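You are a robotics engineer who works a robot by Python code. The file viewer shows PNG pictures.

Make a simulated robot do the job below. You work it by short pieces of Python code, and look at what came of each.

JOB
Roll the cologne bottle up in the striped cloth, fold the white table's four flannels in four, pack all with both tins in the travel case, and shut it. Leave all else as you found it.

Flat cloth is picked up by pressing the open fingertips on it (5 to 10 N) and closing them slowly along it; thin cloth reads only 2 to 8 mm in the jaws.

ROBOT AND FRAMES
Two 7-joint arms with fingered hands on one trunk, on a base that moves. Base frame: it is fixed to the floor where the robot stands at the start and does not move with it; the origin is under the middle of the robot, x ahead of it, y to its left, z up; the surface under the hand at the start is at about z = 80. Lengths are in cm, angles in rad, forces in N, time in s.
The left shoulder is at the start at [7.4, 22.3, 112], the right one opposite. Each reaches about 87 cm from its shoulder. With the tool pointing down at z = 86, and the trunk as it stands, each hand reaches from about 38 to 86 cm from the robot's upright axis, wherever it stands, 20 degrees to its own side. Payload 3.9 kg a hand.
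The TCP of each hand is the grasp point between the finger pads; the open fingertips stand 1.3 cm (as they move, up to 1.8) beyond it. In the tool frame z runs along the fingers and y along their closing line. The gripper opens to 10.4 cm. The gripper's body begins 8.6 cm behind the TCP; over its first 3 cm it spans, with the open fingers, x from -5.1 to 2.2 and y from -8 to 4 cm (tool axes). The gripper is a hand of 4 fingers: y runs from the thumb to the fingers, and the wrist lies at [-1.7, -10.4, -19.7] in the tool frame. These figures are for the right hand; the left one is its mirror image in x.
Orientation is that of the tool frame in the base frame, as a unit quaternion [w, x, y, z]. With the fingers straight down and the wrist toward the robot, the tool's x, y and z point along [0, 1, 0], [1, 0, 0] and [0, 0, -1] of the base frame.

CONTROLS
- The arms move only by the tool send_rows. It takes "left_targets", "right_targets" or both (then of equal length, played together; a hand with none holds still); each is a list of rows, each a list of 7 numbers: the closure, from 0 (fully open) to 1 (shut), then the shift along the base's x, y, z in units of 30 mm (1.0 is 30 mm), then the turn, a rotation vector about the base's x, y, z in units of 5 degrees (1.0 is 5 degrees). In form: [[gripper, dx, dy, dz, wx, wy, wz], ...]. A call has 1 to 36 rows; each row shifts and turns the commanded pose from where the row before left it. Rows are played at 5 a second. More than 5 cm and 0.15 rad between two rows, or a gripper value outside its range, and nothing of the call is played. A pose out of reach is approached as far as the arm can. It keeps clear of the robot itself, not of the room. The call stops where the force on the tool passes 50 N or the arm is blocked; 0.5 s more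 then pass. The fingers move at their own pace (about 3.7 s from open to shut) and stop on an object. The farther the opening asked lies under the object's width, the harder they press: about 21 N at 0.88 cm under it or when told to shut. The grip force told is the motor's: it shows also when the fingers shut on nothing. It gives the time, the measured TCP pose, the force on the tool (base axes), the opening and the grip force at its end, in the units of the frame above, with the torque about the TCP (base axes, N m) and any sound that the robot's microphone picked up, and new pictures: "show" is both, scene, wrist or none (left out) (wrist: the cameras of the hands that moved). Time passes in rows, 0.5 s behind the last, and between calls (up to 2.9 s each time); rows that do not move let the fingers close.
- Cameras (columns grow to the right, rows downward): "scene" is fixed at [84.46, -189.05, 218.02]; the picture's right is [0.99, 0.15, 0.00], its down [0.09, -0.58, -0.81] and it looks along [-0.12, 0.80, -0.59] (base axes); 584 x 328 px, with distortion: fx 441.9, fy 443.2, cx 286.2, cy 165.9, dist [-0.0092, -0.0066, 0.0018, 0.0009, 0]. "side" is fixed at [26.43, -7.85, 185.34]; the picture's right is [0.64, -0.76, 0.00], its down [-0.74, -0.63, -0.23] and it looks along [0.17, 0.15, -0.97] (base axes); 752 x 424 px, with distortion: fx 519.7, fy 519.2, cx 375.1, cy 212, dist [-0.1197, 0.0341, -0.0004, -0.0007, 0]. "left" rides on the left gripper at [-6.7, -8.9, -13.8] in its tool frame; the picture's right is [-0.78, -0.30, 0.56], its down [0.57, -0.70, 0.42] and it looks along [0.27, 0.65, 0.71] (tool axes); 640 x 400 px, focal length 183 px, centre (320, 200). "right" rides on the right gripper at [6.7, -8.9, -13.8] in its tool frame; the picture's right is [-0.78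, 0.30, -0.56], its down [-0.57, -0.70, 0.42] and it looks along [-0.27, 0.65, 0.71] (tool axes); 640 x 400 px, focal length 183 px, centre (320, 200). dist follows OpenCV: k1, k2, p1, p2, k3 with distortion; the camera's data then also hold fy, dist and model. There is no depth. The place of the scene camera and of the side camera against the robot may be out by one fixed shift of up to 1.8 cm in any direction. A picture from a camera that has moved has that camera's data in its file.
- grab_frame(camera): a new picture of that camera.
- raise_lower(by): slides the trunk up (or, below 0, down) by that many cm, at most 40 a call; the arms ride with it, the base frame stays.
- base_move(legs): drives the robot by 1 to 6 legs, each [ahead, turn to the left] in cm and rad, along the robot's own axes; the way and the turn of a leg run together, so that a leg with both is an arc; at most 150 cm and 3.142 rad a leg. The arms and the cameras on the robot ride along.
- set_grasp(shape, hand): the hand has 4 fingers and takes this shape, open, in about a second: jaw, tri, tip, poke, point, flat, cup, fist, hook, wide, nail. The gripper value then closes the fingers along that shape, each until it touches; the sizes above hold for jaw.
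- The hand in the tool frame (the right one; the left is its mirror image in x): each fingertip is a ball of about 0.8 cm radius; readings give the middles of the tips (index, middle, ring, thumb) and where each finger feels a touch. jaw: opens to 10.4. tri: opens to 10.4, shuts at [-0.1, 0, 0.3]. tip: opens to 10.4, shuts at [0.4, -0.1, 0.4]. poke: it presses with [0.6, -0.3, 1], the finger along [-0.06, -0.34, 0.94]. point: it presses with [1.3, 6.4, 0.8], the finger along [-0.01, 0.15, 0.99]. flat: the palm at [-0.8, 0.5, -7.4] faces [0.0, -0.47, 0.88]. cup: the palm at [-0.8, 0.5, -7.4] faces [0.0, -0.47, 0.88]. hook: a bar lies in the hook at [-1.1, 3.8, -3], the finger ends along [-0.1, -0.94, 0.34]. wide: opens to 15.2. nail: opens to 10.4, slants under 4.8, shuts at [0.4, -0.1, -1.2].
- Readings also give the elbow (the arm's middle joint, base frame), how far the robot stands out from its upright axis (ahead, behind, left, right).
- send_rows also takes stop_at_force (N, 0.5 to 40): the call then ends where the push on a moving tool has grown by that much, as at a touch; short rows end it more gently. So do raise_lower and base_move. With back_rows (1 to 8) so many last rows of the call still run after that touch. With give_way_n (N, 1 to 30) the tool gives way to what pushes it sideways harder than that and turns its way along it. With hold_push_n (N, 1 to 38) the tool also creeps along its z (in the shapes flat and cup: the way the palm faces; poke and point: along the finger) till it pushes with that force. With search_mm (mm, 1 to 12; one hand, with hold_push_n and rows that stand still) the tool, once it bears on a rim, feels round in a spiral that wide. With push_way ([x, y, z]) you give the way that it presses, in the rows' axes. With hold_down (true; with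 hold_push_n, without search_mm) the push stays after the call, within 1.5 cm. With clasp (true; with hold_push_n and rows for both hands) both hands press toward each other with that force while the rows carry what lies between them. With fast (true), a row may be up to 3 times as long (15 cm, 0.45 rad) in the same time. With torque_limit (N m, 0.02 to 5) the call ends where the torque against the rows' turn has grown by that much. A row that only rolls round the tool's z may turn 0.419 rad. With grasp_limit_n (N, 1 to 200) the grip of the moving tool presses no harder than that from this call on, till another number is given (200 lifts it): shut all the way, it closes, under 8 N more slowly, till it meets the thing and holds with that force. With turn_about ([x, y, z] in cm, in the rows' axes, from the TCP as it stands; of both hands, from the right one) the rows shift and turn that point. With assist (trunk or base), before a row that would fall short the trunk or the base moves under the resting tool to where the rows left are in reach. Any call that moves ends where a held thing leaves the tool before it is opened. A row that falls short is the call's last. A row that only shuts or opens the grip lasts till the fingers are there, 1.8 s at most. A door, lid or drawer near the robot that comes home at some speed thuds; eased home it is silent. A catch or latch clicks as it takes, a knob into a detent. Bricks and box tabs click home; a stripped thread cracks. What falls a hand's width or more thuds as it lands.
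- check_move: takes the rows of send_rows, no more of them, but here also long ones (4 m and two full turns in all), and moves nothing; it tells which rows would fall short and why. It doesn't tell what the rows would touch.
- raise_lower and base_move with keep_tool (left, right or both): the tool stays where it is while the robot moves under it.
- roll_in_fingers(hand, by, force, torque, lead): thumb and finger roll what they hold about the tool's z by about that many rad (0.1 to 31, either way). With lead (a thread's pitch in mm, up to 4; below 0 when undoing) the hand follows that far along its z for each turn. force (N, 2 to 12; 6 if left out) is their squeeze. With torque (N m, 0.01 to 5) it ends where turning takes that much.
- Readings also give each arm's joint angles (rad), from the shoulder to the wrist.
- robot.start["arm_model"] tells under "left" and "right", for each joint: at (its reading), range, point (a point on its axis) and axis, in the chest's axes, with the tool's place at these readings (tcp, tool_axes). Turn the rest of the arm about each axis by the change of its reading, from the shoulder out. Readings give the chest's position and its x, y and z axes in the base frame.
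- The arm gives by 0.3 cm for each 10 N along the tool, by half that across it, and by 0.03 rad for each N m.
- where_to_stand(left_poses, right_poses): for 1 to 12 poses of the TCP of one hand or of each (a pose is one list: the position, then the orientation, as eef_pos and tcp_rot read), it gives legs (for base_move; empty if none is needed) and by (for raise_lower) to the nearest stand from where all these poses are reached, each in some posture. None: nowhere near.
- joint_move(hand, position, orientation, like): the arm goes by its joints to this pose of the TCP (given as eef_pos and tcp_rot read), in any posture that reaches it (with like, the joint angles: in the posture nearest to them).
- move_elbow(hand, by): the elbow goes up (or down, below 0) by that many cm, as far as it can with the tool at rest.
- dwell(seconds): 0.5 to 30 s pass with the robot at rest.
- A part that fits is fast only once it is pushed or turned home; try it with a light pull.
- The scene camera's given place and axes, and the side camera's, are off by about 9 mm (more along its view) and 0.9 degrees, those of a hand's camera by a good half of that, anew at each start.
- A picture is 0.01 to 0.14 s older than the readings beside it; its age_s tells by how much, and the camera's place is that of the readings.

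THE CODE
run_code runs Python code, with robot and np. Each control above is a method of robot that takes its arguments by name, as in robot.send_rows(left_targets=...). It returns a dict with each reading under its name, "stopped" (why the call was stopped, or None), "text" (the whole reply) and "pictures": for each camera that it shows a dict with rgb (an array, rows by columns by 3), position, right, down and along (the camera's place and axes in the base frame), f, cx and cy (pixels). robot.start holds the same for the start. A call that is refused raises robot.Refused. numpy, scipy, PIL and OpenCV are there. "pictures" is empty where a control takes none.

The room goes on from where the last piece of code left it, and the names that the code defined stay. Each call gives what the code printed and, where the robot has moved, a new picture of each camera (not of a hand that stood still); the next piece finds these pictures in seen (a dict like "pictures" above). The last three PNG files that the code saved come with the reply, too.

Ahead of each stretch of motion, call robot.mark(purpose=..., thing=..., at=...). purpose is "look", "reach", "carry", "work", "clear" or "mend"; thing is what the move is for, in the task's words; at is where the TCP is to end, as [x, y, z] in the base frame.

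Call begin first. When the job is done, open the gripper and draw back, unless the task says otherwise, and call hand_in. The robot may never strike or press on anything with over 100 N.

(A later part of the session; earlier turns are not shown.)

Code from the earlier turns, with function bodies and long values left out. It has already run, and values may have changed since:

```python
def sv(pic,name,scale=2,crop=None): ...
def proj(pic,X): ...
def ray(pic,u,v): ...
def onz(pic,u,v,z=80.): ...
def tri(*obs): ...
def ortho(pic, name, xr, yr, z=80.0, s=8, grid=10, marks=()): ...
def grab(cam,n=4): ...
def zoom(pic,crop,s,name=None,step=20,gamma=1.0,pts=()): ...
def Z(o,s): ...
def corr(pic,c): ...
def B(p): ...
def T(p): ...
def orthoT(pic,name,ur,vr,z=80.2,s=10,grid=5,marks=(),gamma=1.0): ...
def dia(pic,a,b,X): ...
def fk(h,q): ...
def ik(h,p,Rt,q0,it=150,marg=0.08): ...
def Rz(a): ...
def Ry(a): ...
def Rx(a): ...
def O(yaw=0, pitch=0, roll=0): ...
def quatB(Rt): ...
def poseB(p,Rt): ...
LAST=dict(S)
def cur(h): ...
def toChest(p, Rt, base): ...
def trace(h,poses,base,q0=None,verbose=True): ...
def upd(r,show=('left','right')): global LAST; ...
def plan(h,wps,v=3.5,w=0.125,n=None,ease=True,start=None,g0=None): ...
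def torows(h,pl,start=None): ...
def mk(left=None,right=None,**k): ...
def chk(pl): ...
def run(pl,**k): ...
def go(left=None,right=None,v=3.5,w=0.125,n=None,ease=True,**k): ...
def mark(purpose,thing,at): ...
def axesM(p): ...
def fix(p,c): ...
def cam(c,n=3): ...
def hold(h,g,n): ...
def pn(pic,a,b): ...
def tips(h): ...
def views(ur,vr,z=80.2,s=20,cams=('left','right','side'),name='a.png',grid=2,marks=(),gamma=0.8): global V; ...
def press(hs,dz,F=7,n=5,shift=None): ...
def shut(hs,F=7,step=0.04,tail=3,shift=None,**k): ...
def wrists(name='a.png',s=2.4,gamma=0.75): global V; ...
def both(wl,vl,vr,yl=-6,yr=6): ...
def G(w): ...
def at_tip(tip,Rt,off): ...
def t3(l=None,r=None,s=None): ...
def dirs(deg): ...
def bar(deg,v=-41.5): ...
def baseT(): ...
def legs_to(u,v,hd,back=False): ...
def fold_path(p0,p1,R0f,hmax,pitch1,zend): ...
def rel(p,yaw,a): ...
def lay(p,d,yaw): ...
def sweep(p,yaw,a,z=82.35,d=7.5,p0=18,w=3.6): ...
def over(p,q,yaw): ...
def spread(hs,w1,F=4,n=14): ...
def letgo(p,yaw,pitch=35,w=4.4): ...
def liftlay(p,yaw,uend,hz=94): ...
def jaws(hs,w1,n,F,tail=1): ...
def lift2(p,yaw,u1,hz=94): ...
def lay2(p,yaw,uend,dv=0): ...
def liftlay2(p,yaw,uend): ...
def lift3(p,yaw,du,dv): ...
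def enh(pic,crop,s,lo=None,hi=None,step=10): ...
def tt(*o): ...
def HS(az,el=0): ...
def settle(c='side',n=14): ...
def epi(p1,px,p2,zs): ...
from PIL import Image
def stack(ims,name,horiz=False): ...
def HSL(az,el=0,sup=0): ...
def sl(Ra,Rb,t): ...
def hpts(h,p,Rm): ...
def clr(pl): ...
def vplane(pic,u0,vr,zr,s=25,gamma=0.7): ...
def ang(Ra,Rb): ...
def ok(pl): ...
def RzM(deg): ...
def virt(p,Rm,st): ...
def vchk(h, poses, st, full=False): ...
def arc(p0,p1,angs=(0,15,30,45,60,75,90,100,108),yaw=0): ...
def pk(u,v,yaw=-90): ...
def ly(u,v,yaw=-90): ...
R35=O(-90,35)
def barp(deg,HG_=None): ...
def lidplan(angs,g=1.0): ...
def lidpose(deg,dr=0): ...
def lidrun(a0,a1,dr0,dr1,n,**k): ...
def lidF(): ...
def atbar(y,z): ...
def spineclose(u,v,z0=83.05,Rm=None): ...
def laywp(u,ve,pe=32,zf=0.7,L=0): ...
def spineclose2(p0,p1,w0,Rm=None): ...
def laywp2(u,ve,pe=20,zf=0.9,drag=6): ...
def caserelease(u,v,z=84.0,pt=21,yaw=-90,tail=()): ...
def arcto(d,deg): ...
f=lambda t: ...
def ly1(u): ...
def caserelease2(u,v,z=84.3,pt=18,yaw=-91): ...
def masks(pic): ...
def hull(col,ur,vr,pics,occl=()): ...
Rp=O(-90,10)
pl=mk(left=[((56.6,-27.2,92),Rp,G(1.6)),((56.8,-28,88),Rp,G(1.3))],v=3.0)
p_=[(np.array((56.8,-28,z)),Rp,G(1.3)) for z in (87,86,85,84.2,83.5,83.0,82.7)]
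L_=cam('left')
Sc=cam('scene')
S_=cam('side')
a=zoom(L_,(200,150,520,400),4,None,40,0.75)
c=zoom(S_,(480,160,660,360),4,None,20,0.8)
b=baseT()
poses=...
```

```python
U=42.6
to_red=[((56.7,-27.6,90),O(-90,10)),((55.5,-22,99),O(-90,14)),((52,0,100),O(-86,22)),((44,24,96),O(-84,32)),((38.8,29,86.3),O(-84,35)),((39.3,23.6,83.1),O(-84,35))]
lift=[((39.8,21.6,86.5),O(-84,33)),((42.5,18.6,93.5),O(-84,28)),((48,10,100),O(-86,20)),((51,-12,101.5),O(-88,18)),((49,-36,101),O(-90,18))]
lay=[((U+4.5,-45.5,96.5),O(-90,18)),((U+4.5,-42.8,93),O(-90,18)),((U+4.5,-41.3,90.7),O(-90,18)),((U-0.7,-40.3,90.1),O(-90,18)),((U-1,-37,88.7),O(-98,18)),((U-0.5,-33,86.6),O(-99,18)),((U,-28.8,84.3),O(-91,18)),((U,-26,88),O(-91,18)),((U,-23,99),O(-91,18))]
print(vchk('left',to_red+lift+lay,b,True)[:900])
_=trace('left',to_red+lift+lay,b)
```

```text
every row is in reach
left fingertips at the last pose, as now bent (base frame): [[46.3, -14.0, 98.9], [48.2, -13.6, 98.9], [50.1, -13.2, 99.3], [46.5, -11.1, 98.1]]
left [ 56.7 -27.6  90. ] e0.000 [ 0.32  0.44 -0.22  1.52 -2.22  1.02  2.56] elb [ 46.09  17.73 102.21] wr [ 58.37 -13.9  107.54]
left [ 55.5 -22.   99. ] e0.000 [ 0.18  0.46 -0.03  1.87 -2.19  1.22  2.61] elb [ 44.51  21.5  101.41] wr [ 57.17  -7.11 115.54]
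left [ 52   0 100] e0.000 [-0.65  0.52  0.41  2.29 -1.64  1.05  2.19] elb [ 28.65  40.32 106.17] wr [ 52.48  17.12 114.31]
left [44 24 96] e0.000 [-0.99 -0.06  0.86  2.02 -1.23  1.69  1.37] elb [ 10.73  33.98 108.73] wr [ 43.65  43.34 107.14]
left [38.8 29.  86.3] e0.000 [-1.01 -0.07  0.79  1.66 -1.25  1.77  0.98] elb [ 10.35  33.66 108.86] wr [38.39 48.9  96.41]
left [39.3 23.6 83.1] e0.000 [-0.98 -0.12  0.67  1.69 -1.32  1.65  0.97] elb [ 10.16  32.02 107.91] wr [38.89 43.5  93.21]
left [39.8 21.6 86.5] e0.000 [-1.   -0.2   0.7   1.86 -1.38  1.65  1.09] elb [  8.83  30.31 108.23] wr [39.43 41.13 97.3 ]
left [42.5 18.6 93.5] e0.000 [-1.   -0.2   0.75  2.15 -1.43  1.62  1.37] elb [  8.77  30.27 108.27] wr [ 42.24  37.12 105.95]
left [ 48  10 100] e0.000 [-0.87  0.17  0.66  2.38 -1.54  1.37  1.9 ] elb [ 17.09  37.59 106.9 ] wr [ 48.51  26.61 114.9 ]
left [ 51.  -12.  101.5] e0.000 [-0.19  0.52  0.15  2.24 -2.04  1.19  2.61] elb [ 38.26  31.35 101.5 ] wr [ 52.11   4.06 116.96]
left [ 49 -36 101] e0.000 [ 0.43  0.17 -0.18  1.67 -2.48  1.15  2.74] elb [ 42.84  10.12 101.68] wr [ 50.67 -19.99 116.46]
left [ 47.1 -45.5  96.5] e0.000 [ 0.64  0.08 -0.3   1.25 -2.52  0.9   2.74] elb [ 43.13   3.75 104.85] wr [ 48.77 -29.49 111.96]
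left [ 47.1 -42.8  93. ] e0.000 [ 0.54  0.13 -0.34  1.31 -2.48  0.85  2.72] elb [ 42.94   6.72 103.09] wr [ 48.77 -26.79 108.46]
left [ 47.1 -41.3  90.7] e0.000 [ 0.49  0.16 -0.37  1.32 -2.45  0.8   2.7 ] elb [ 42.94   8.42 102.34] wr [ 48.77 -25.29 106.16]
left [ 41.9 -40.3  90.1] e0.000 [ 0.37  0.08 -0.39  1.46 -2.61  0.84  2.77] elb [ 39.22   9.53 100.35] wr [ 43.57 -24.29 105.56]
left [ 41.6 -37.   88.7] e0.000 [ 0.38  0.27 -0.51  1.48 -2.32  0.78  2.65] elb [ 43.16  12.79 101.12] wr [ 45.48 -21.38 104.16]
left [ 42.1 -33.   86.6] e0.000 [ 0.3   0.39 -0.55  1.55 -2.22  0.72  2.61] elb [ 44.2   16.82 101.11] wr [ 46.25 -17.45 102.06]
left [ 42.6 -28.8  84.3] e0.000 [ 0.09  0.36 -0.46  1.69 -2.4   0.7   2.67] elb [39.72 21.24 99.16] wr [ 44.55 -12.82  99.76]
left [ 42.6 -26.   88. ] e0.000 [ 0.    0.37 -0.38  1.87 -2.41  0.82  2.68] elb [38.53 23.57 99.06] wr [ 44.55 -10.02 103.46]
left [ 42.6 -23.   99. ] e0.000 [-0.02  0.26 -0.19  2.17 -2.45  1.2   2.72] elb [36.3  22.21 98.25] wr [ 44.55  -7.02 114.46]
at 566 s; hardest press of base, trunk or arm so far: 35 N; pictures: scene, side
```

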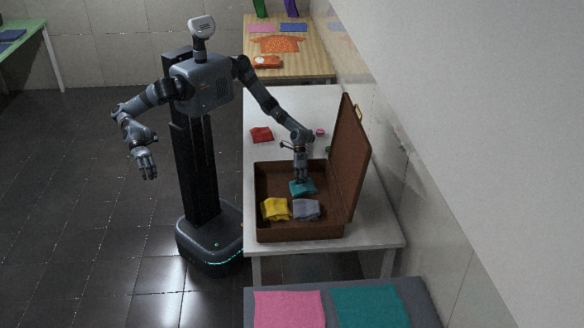

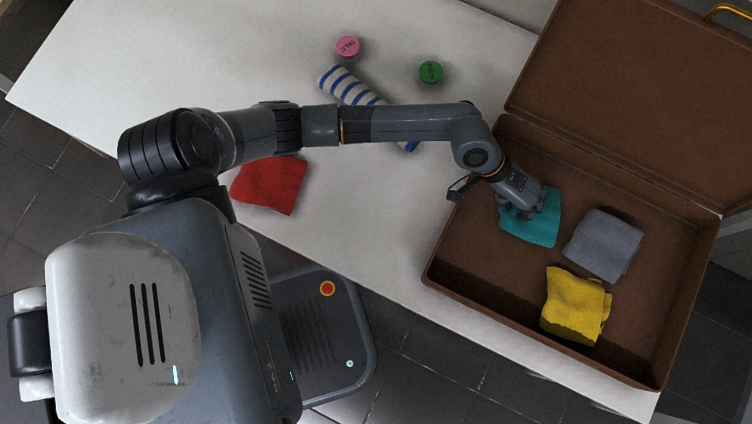

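```python
Rr=O(-83,35)
pl=mk(left=[((56.8,-28,85.5),Rp,G(1.5)),((56.6,-27.4,91),Rp,G(1.6)),((55.5,-21,98.5),O(-90,14),G(2.5)),((52,0,100),O(-86,22),G(4.5)),((44,23,96),O(-84,31),G(5.5)),((39.6,28.4,90),Rr,G(5.6)),((38.8,28.6,86.5),Rr,G(5.6))],v=3.8)
print(len(pl['left']),ok(pl))
if 'every row' in ok(pl):
    mark('reach','red flannel',(38.8,28.6,86.5))
    r=run(pl)
    L_=cam('left'); Sc=cam('scene'); S_=cam('side')
    a=zoom(L_,(200,120,520,370),4,None,20,0.75)
    b_=zoom(Sc,(250,150,340,240),8,None,10,0.8)
    c=zoom(S_,(480,160,660,360),4,None,20,0.8)
    Image.fromarray(a).save('a.png'); stack([b_,c],'b.png',True)
```

```text
24 every row is in reach
t 571.1 stopped: None
  left [38.85 28.71 86.36] z [ 0.07 -0.57 -0.82] y [ 0.1  -0.81  0.57] F [-0.1   0.02  0.  ] w 5.5 gf 0.0 elb [  9.91  36.   111.4 ]
   > left joints allow a turn about the tool's z of: [2.618, -0.175]
   > hardest press of base, trunk or arm so far: 35 N
at 571 s; hardest press of base, trunk or arm so far: 35 N; pictures: scene, left, side, a.png, b.png
```

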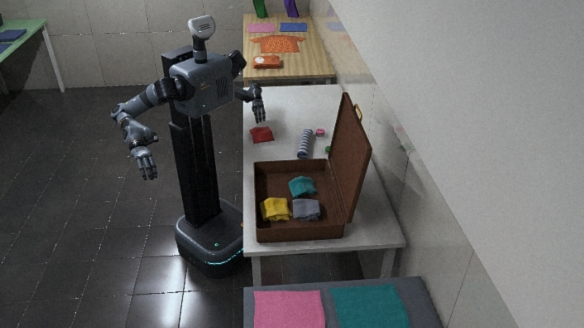

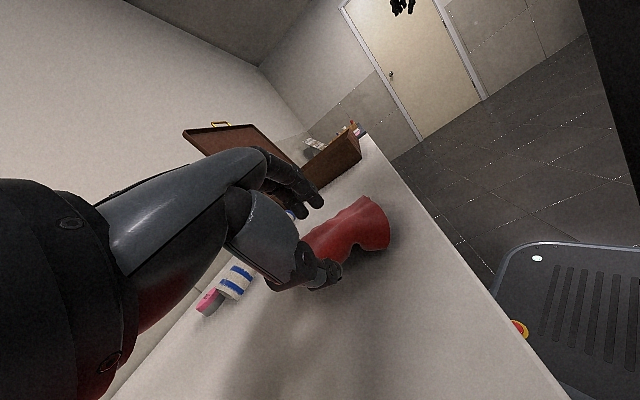

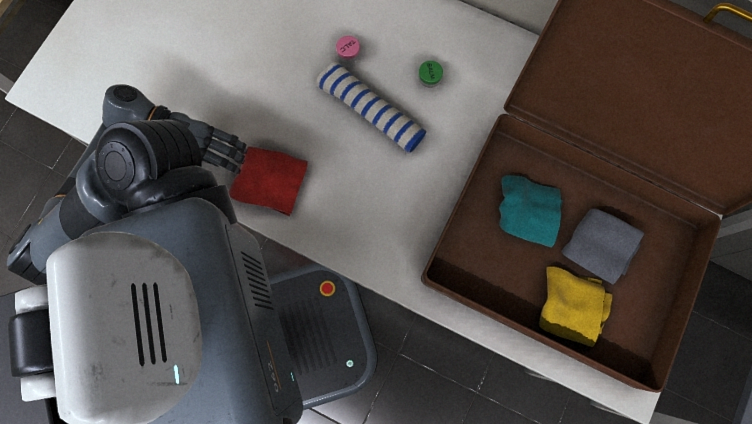

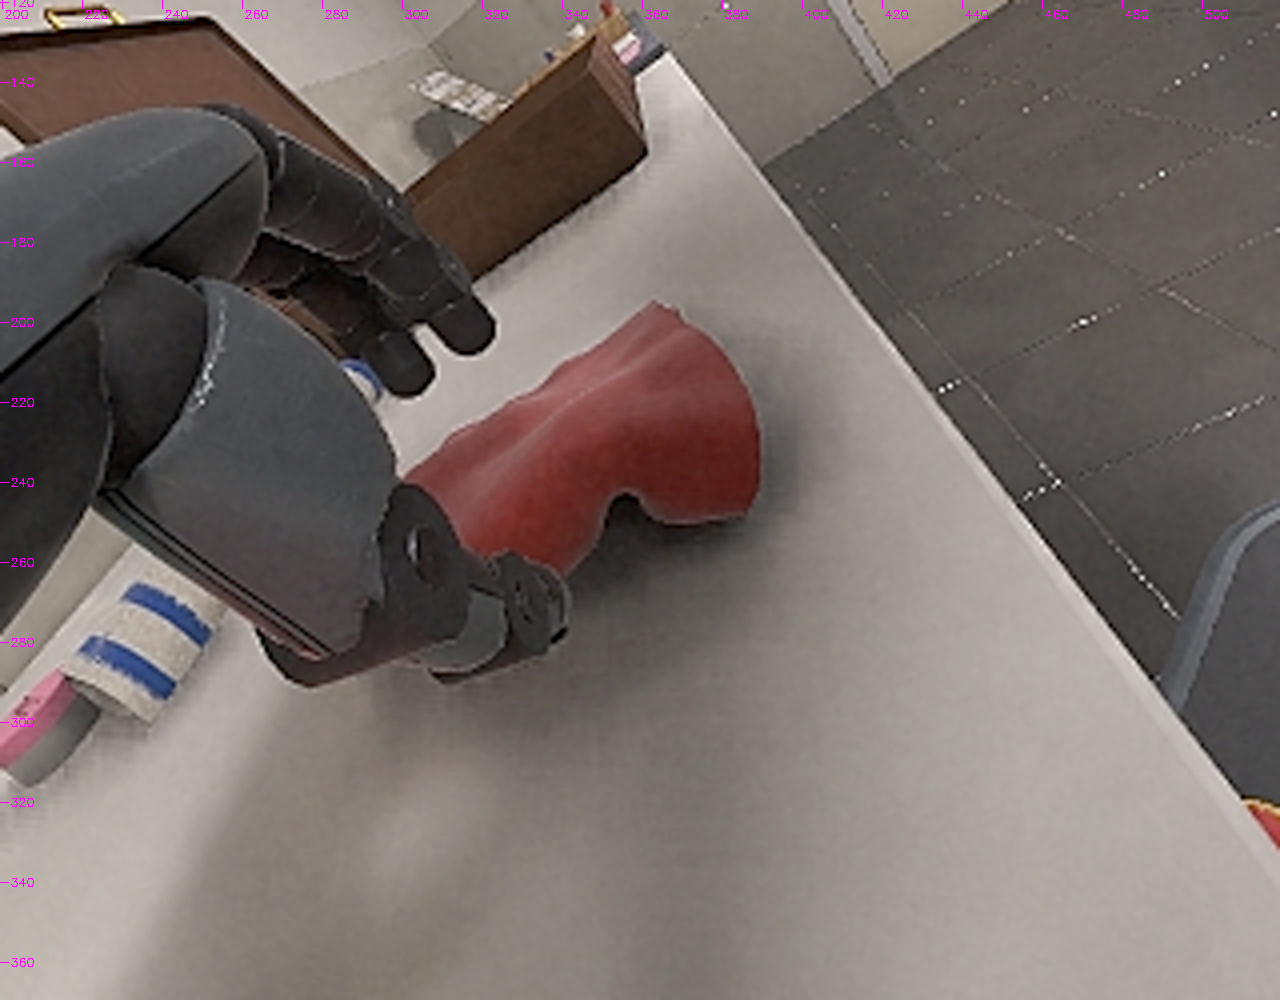

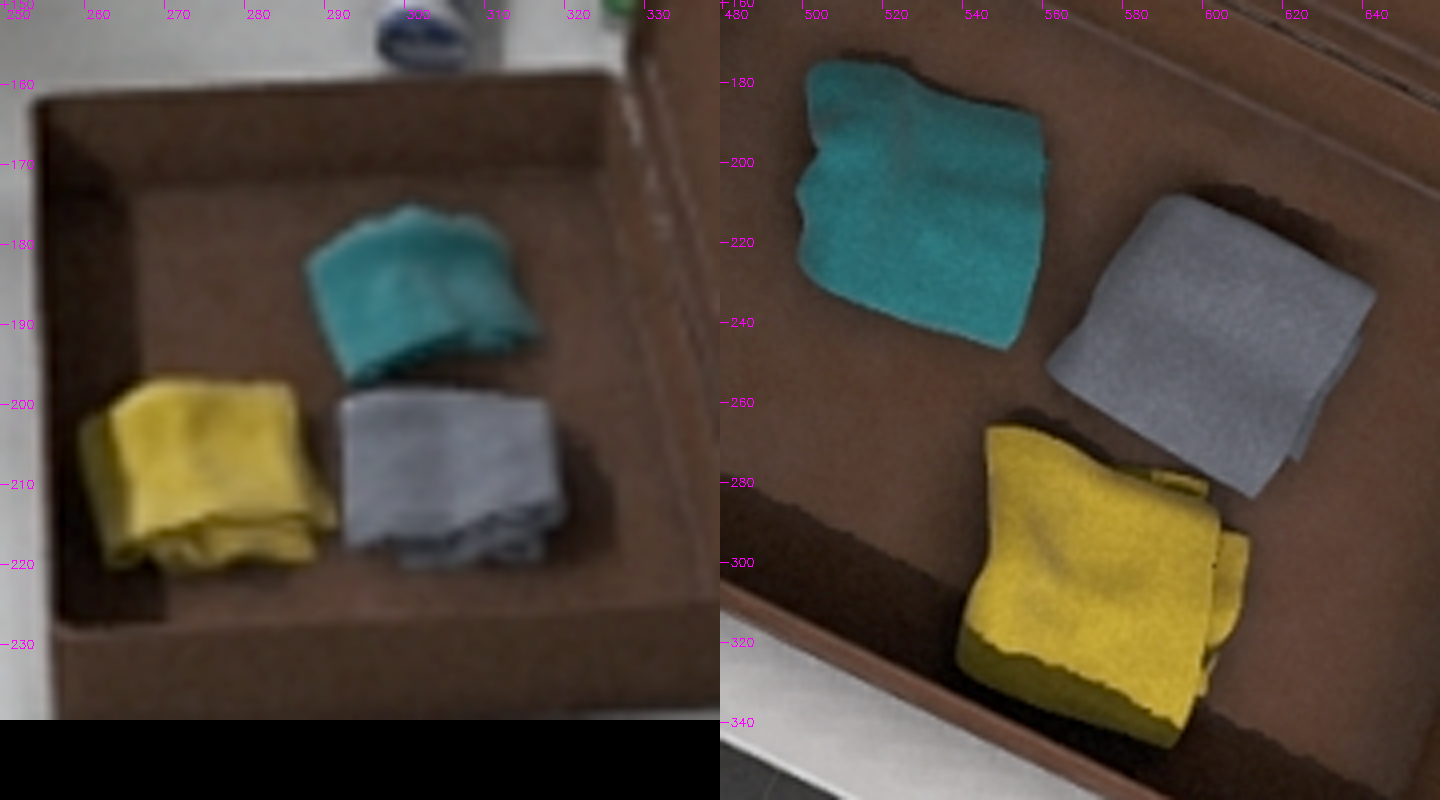

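```python
def rayT(pic,x,y):
    p=T(pic['position']); d=T(np.array(pic['along'])+(x-pic['cx'])/pic['f']*np.array(pic['right'])+(y-pic['cy'])/pic['f']*np.array(pic['down']))
    return p,d
for nm,(x,y) in dict(arch=(355.5,242.5),footnear=(367,250),corner=(386,248),footfar=(340,262),crest=(340,224)).items():
    p,d=rayT(L_,x,y)
    print(nm,[np.round(p+d*(vv-p[1])/d[1],1) for vv in (25.5,26.5,27.5)],'z80.6',np.round(p+d*(80.6-p[2])/d[2],1))
print(tips('left'))
im2=orthoT(S_,None,(30,54),(8,36),82,30,2,(),0.8); stack([im2],'a.png')
```

```text
arch [array([38. , 25.5, 81.8]), array([37.5, 26.5, 82.4]), array([37.1, 27.5, 83. ])] z80.6 [38.8 23.6 80.6]
footnear [array([37.5, 25.5, 80.3]), array([37.1, 26.5, 81. ]), array([36.7, 27.5, 81.7])] z80.6 [37.3 26.  80.6]
corner [array([35.6, 25.5, 79.4]), array([35.3, 26.5, 80.2]), array([35. , 27.5, 80.9])] z80.6 [35.1 27.  80.6]
footfar [array([41.2, 25.5, 80.4]), array([40.5, 26.5, 81.1]), array([39.9, 27.5, 81.8])] z80.6 [41.  25.8 80.6]
crest [array([38. , 25.5, 84.6]), array([37.6, 26.5, 85.1]), array([37.1, 27.5, 85.5])] z80.6 [41.9 16.4 80.6]
[[38.2  25.45 88.03]
 [40.31 25.77 88.07]
 [42.53 26.14 88.42]
 [38.42 31.54 84.09]]
at 571 s; hardest press of base, trunk or arm so far: 35 N; pictures: a.png
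```

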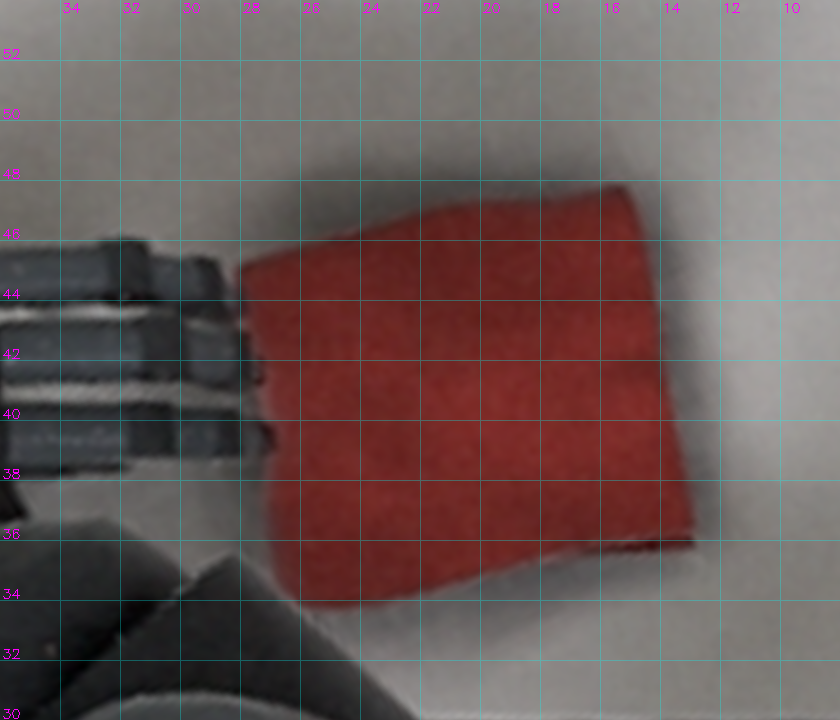

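```python
pl=mk(left=[((38.55,27.6,84.6),Rr,G(5.6)),((38.6,26.2,83.55),Rr,G(5.6)),((38.95,23.0,83.45),Rr,G(5.6))],v=1.2)
print(len(pl['left']),ok(pl))
mark('reach','red flannel',(38.95,23.0,83.45))
r=run(pl)
print(tips('left'),LAST.get('left_touch'))
L_=cam('left'); S_=cam('side')
a=zoom(L_,(240,150,480,330),5,None,20,0.75)
im2=orthoT(S_,None,(30,54),(8,36),82,25,2,(),0.8)
Image.fromarray(a).save('a.png'); stack([im2],'b.png')
```

```text
8 every row is in reach
t 573.0 stopped: None
  left [38.9  22.95 83.48] z [ 0.07 -0.57 -0.82] y [ 0.1  -0.81  0.58] F [-0.03  0.32  0.1 ] w 5.5 gf 0.0 elb [  9.63  34.83 110.6 ]
   > left joints allow a turn about the tool's z of: [2.793, -0.175]
   > hardest press of base, trunk or arm so far: 35 N
[[38.25 19.7  85.17]
 [40.36 20.02 85.2 ]
 [42.58 20.39 85.54]
 [38.47 25.78 81.2 ]] [None, None, None, [-0.4, -3.54, 1.26]]
at 573 s; hardest press of base, trunk or arm so far: 35 N; pictures: scene, left, side, a.png, b.png
```

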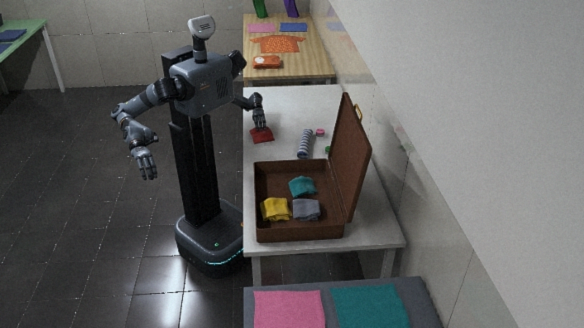

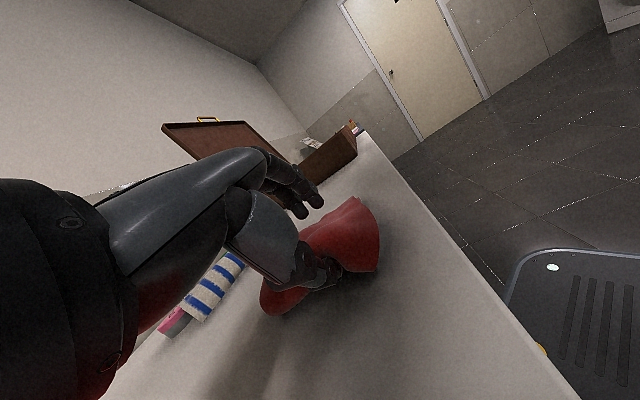

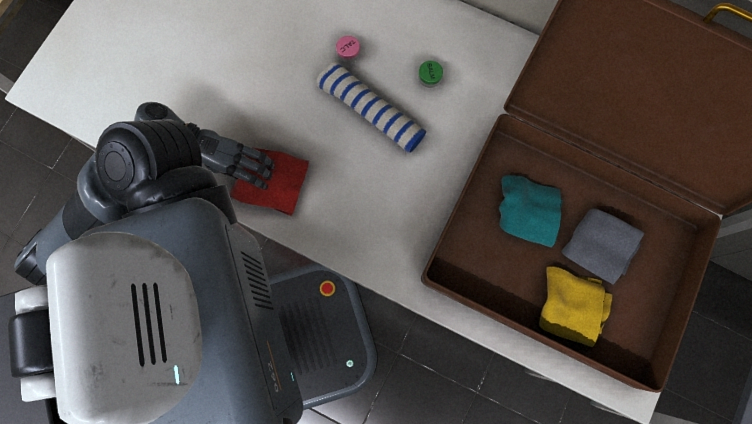

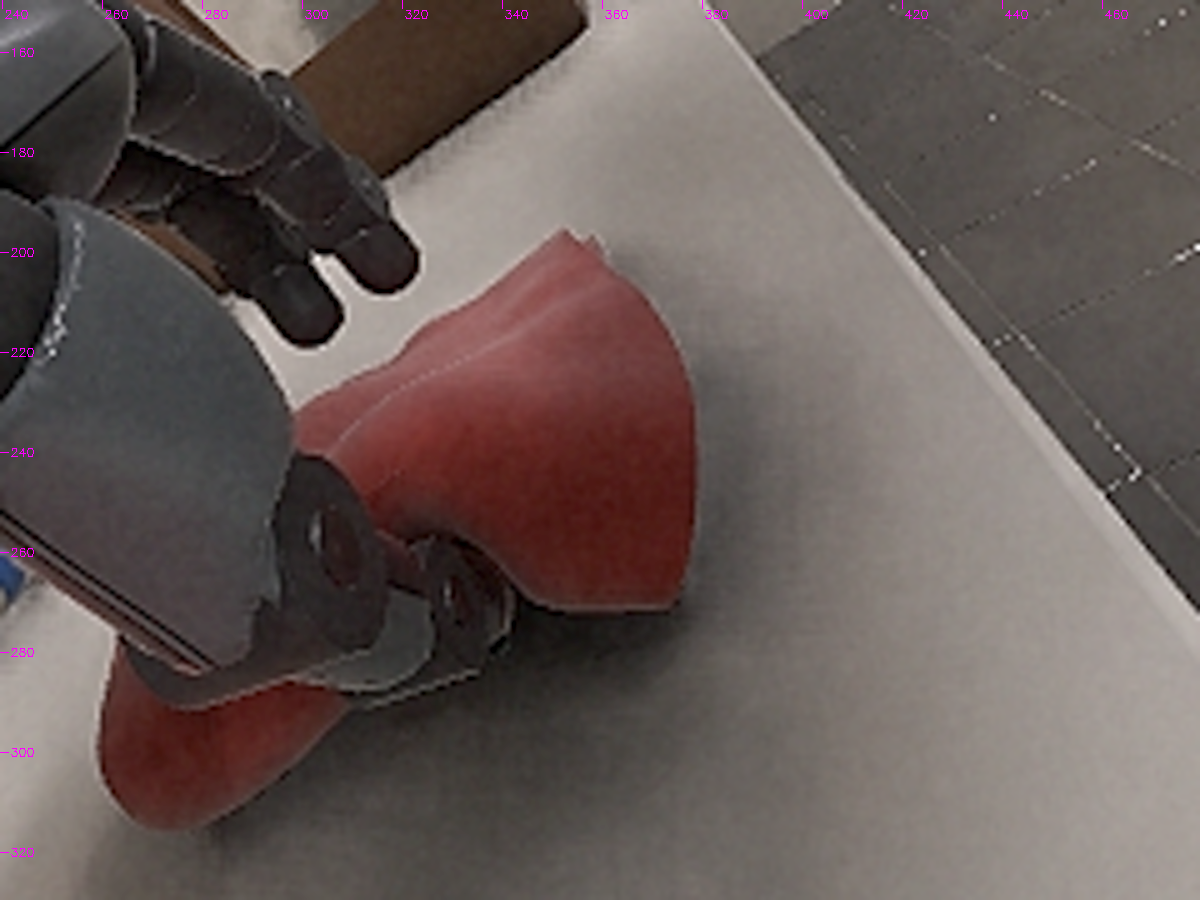

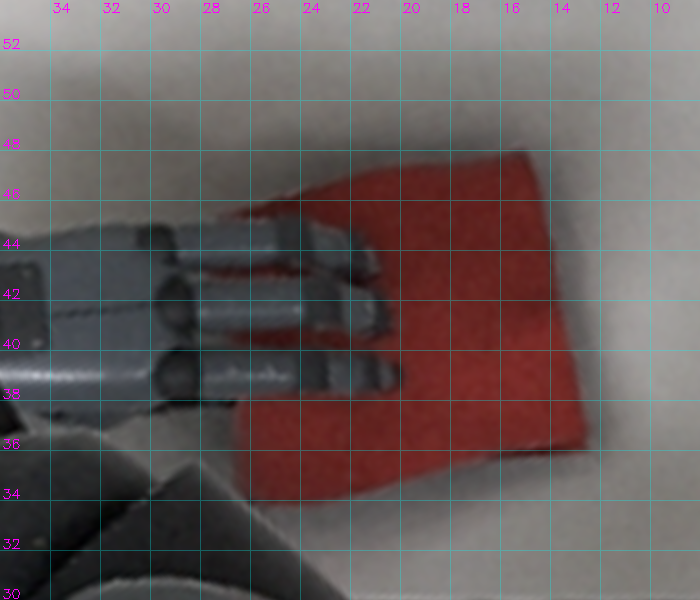

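```python
mark('reach','red flannel',(39.0,22.7,83.1))
r=spineclose2(cur('left')[0],(39.0,22.7,83.1),5.5,Rr)
print(tips('left'),r.get('left_touch'))
L_=cam('left'); S_=cam('side')
a=zoom(L_,(240,150,480,330),5,None,20,0.75)
im2=orthoT(S_,None,(30,54),(8,36),82,25,2,(),0.8)
Image.fromarray(a).save('a.png'); stack([im2],'b.png')
```

```text
t 576.9 stopped: None
  left [39.04 22.78 83.13] z [ 0.07 -0.57 -0.82] y [ 0.1  -0.81  0.58] F [ 0.19 -0.05  0.  ] w 1.38 gf 20.9 elb [  9.83  34.77 110.4 ]
   > left_mean force: [-0.03, 0.07, -0.04]
   > right_mean force: [-0.19, -0.09, 0.13]
   > left joints allow a turn about the tool's z of: [2.793, -0.175]
   > hardest press of base, trunk or arm so far: 35 N
[[38.45 21.16 83.73]
 [40.35 21.29 83.76]
 [42.13 22.05 83.8 ]
 [38.91 23.44 82.62]] None
at 577 s; hardest press of base, trunk or arm so far: 35 N; pictures: scene, left, side, a.png, b.png
```

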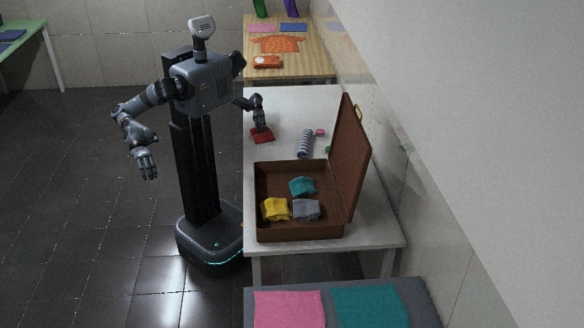

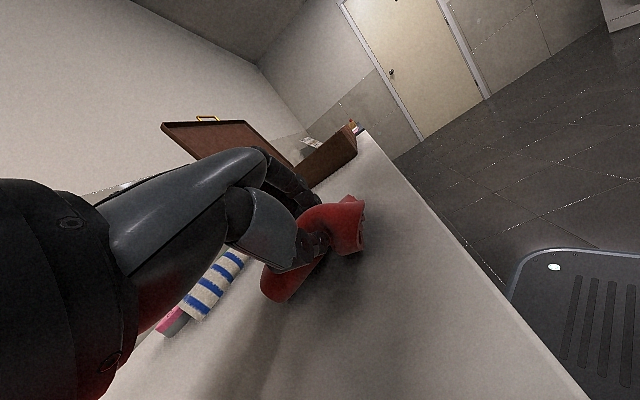

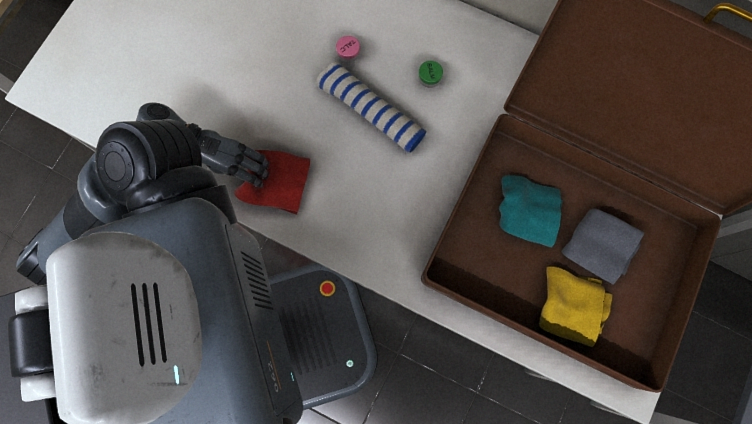

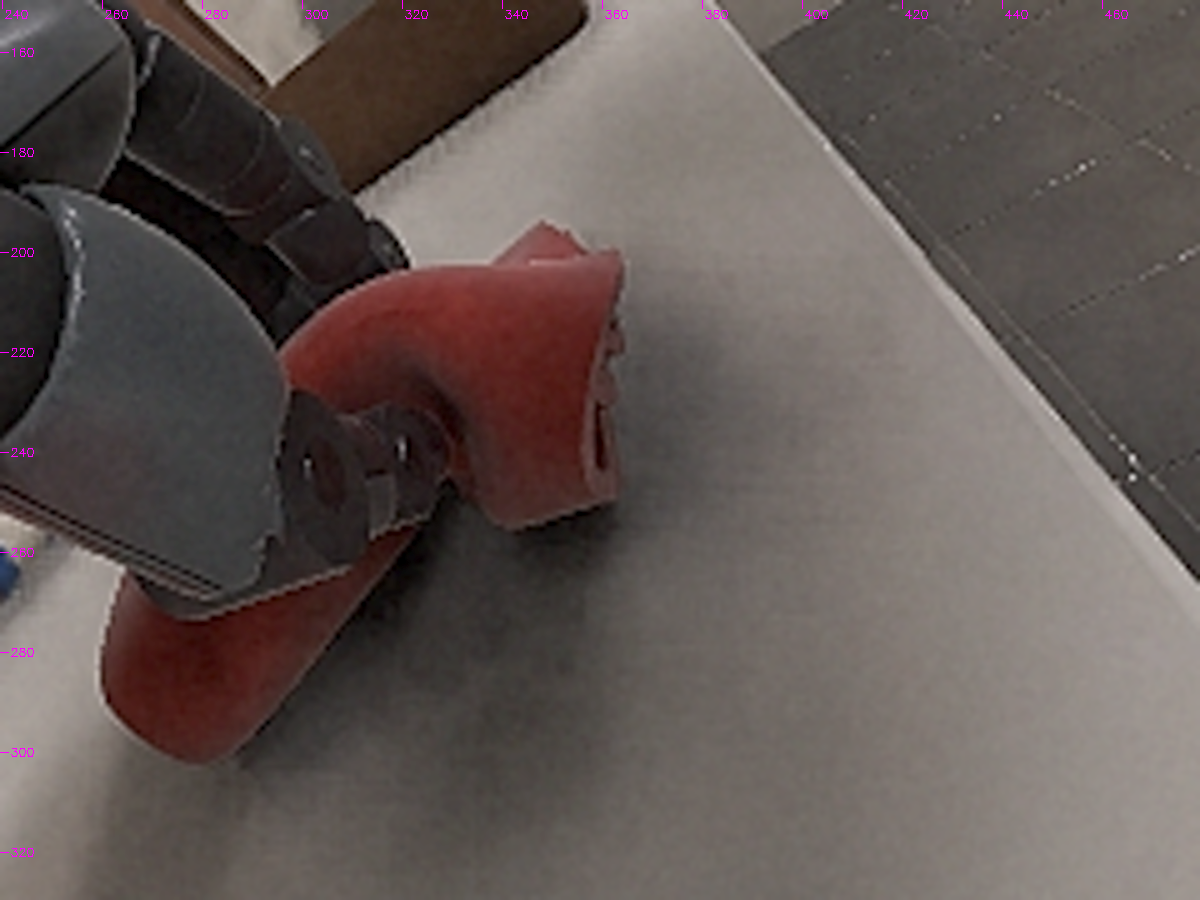

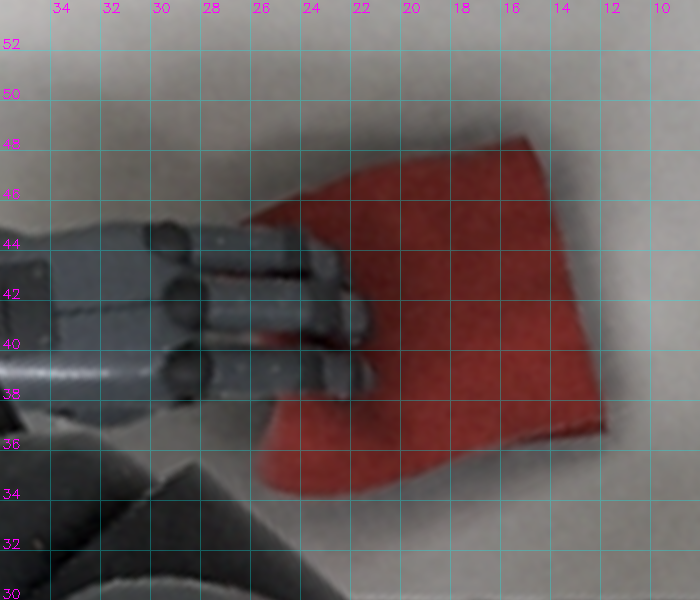

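```python
U=43.2
pl=mk(left=[((39.7,21.0,86.5),O(-83,33),1.0),((42.3,18.0,93.5),O(-83,28),1.0),((47.5,9,100),O(-85,20),1.0),((50.5,-12,101.5),O(-88,18),1.0),((48.5,-35,101),O(-90,18),1.0),((U+3.5,-42,99),O(-90,18),1.0)],v=2.8,w=0.08)
t=ok(pl); print(len(pl['left']),t)
if 'every row' in t:
    mark('carry','red flannel',(U,-27.8,84.3))
    r=run(pl)
    settle('left',6)
    L_=cam('left'); Sc=cam('scene'); S_=cam('side')
    a=zoom(L_,(200,120,520,370),4,None,20,0.75)
    b_=zoom(Sc,(240,140,330,230),8,None,10,0.8)
    c=zoom(S_,(480,180,660,360),4,None,20,0.8)
    Image.fromarray(a).save('a.png'); stack([b_,c],'b.png',True)
```

```text
32 every row is in reach
t 584.4 stopped: None
  left [ 46.75 -42.1   99.04] z [-0.   -0.31 -0.95] y [-0.   -0.95  0.31] F [-0.22 -0.05 -0.5 ] w 1.06 gf 21.3 elb [ 45.15   6.62 104.4 ]
   > left joints allow a turn about the tool's z of: [1.745, -0.175]
   > hardest press of base, trunk or arm so far: 35 N
settle 5 18.0
at 585 s; hardest press of base, trunk or arm so far: 35 N; pictures: scene, left, side, a.png, b.png
```

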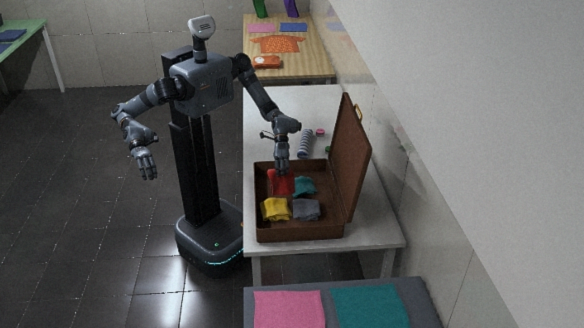

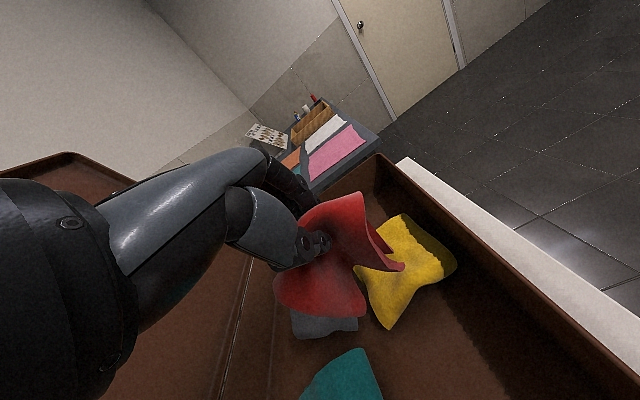

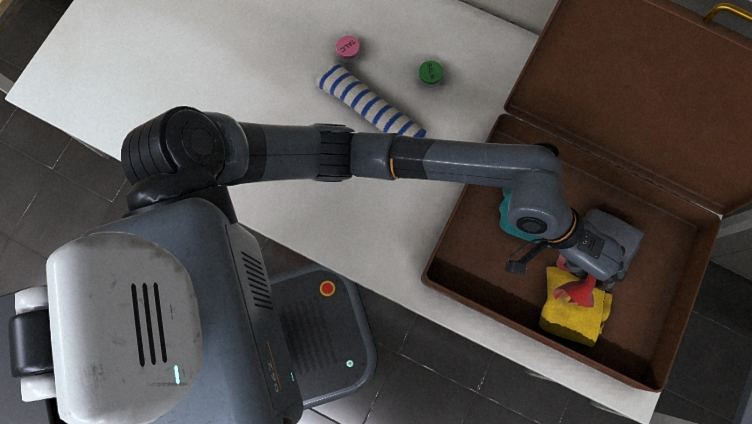

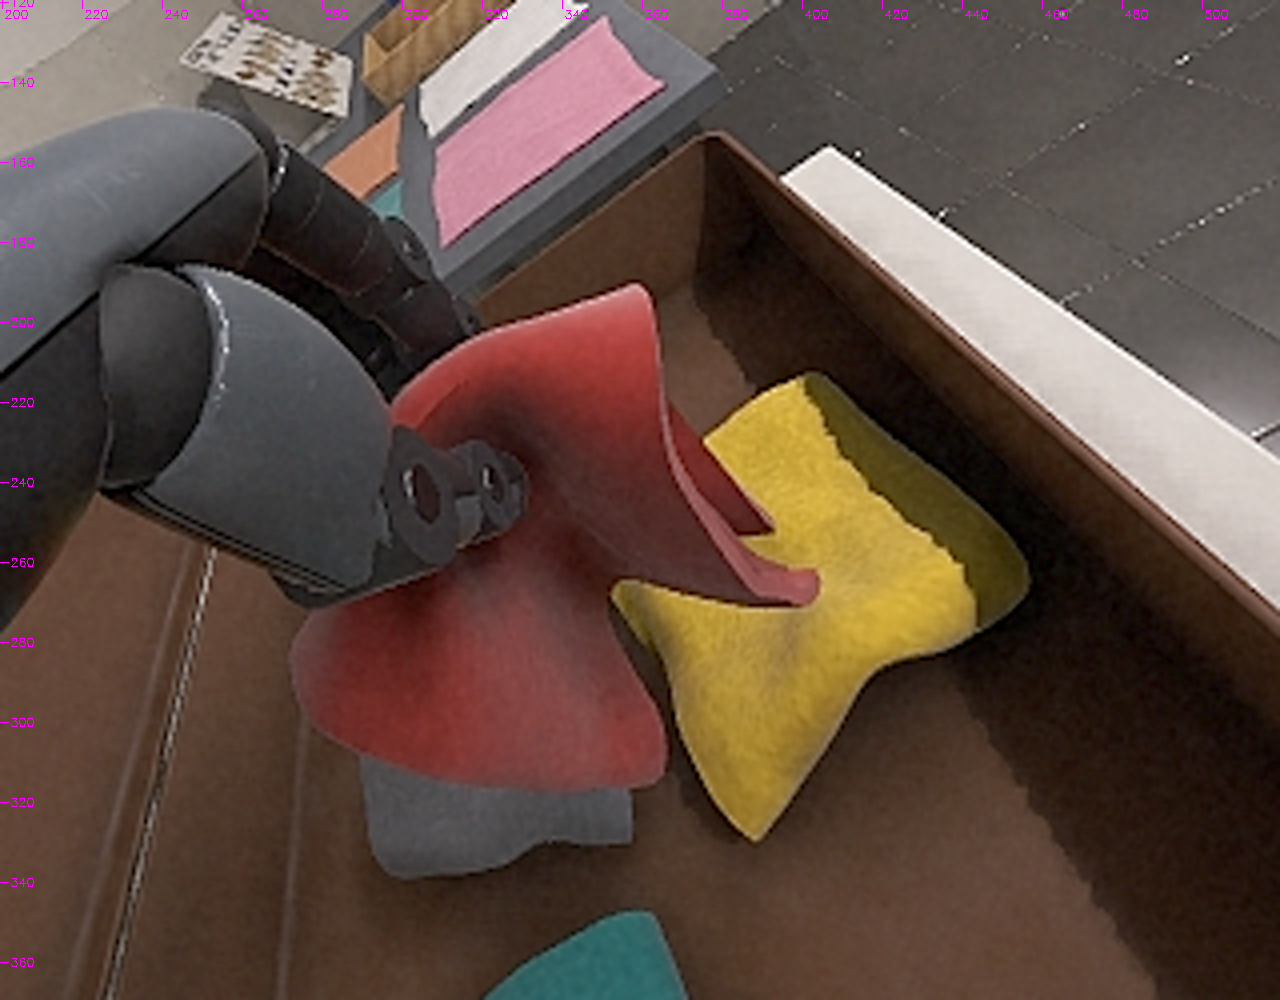

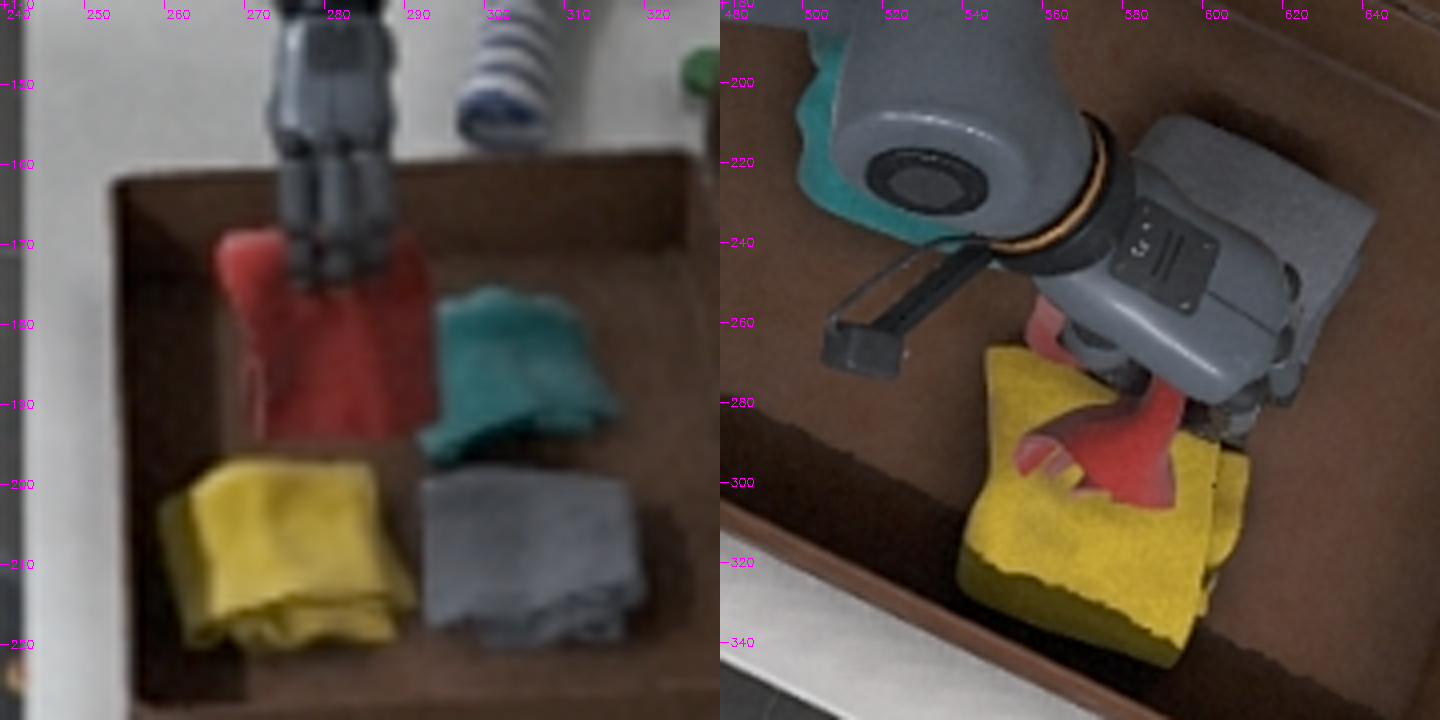

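```python
p0=cur('left')[0]
for nm,o in dict(near_under=((L_,404,266),(S_,553.5,294)),near_top=((L_,393,252.5),(S_,577,304)),near_top2=((L_,393,252.5),(S_,568,302)),far_low=((L_,365,312),(S_,557,262)),far_low2=((L_,365,312),(Sc,294,191)),near_under2=((L_,404,266),(Sc,270.5,186)),near_top3=((L_,393,252.5),(Sc,272,194)),mid=((L_,353,265),(Sc,284,194)),topnear=((L_,360,191),(S_,592,305)),topfar=((L_,273,283),(Sc,291,169))).items():
    X,e=tt(*o); print(nm,np.round(X,1),'rel',np.round(X-p0,1),np.round(e,2))
a=zoom(S_,(540,240,620,320),10,None,10,0.8); b_=zoom(Sc,(260,160,304,204),18,None,5,0.7)
stack([a,b_],'a.png',True)
```

```text
near_under [ 42.5 -38.9  93.6] rel [-4.3  3.2 -5.5] [0.27 0.27]
near_top [ 44.  -45.8  86.4] rel [ -2.8  -3.7 -12.7] [0.58 0.58]
near_top2 [ 43.1 -43.   90.1] rel [-3.6 -0.9 -9. ] [0.21 0.21]
far_low [ 49.3 -38.9  88.8] rel [  2.5   3.2 -10.2] [0.48 0.48]
far_low2 [ 52.4 -40.5  85.9] rel [  5.6   1.6 -13.2] [2.15 2.15]
near_under2 [ 42.9 -40.6  90.6] rel [-3.8  1.5 -8.5] [0.36 0.36]
near_top3 [ 43.5 -44.   88.5] rel [ -3.3  -1.9 -10.5] [0.32 0.32]
mid [ 48.9 -45.   88.9] rel [  2.2  -2.9 -10.2] [0.35 0.35]
topnear [ 42.2 -44.2  99. ] rel [-4.6 -2.1 -0. ] [0.56 0.56]
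topfar [ 52.7 -39.8  99. ] rel [ 6.   2.3 -0. ] [0.23 0.23]
at 585 s; hardest press of base, trunk or arm so far: 35 N; pictures: a.png
```

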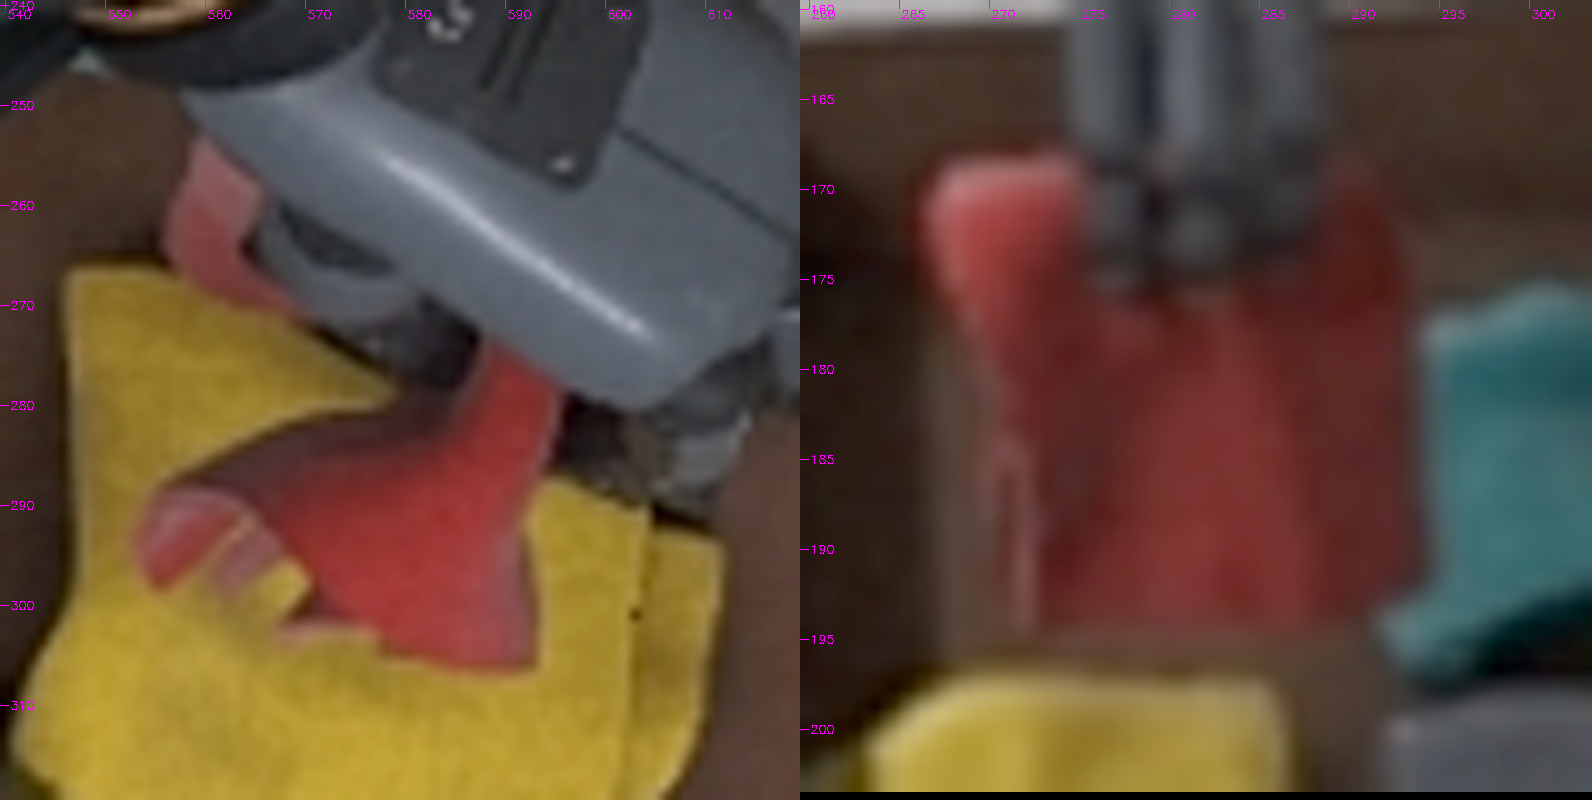

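```python
U=43.0
pl=mk(left=[((U+4.2,-41.6,96.3),O(-90,18),1.0),((U+4.5,-40.2,93),O(-90,18),1.0),((U+4.5,-39.0,90.7),O(-90,18),1.0),((U+0.2,-38.2,90.1),O(-92,18),1.0)],v=1.4,w=0.05)
t=ok(pl); print(len(pl['left']),t)
def lookcase():
    global L_,Sc,S_
    L_=cam('left'); Sc=cam('scene'); S_=cam('side')
    a=zoom(L_,(220,140,500,370),4,None,20,0.7)
    b_=zoom(Sc,(240,150,330,230),8,None,10,0.8)
    c=zoom(S_,(440,170,640,350),4,None,20,0.8)
    Image.fromarray(a).save('a.png'); stack([b_,c],'b.png',True)
if 'every row' in t:
    r=run(pl); lookcase()
```

```text
12 every row is in reach
t 587.7 stopped: None
  left [ 43.12 -38.11  90.01] z [-0.01 -0.31 -0.95] y [-0.03 -0.95  0.31] F [0.44 0.1  0.  ] w 1.06 gf 20.9 elb [ 41.75  11.72 100.69]
   > left joints allow a turn about the tool's z of: [6.283, -0.175]
   > hardest press of base, trunk or arm so far: 35 N
at 588 s; hardest press of base, trunk or arm so far: 35 N; pictures: scene, left, side, a.png, b.png
```

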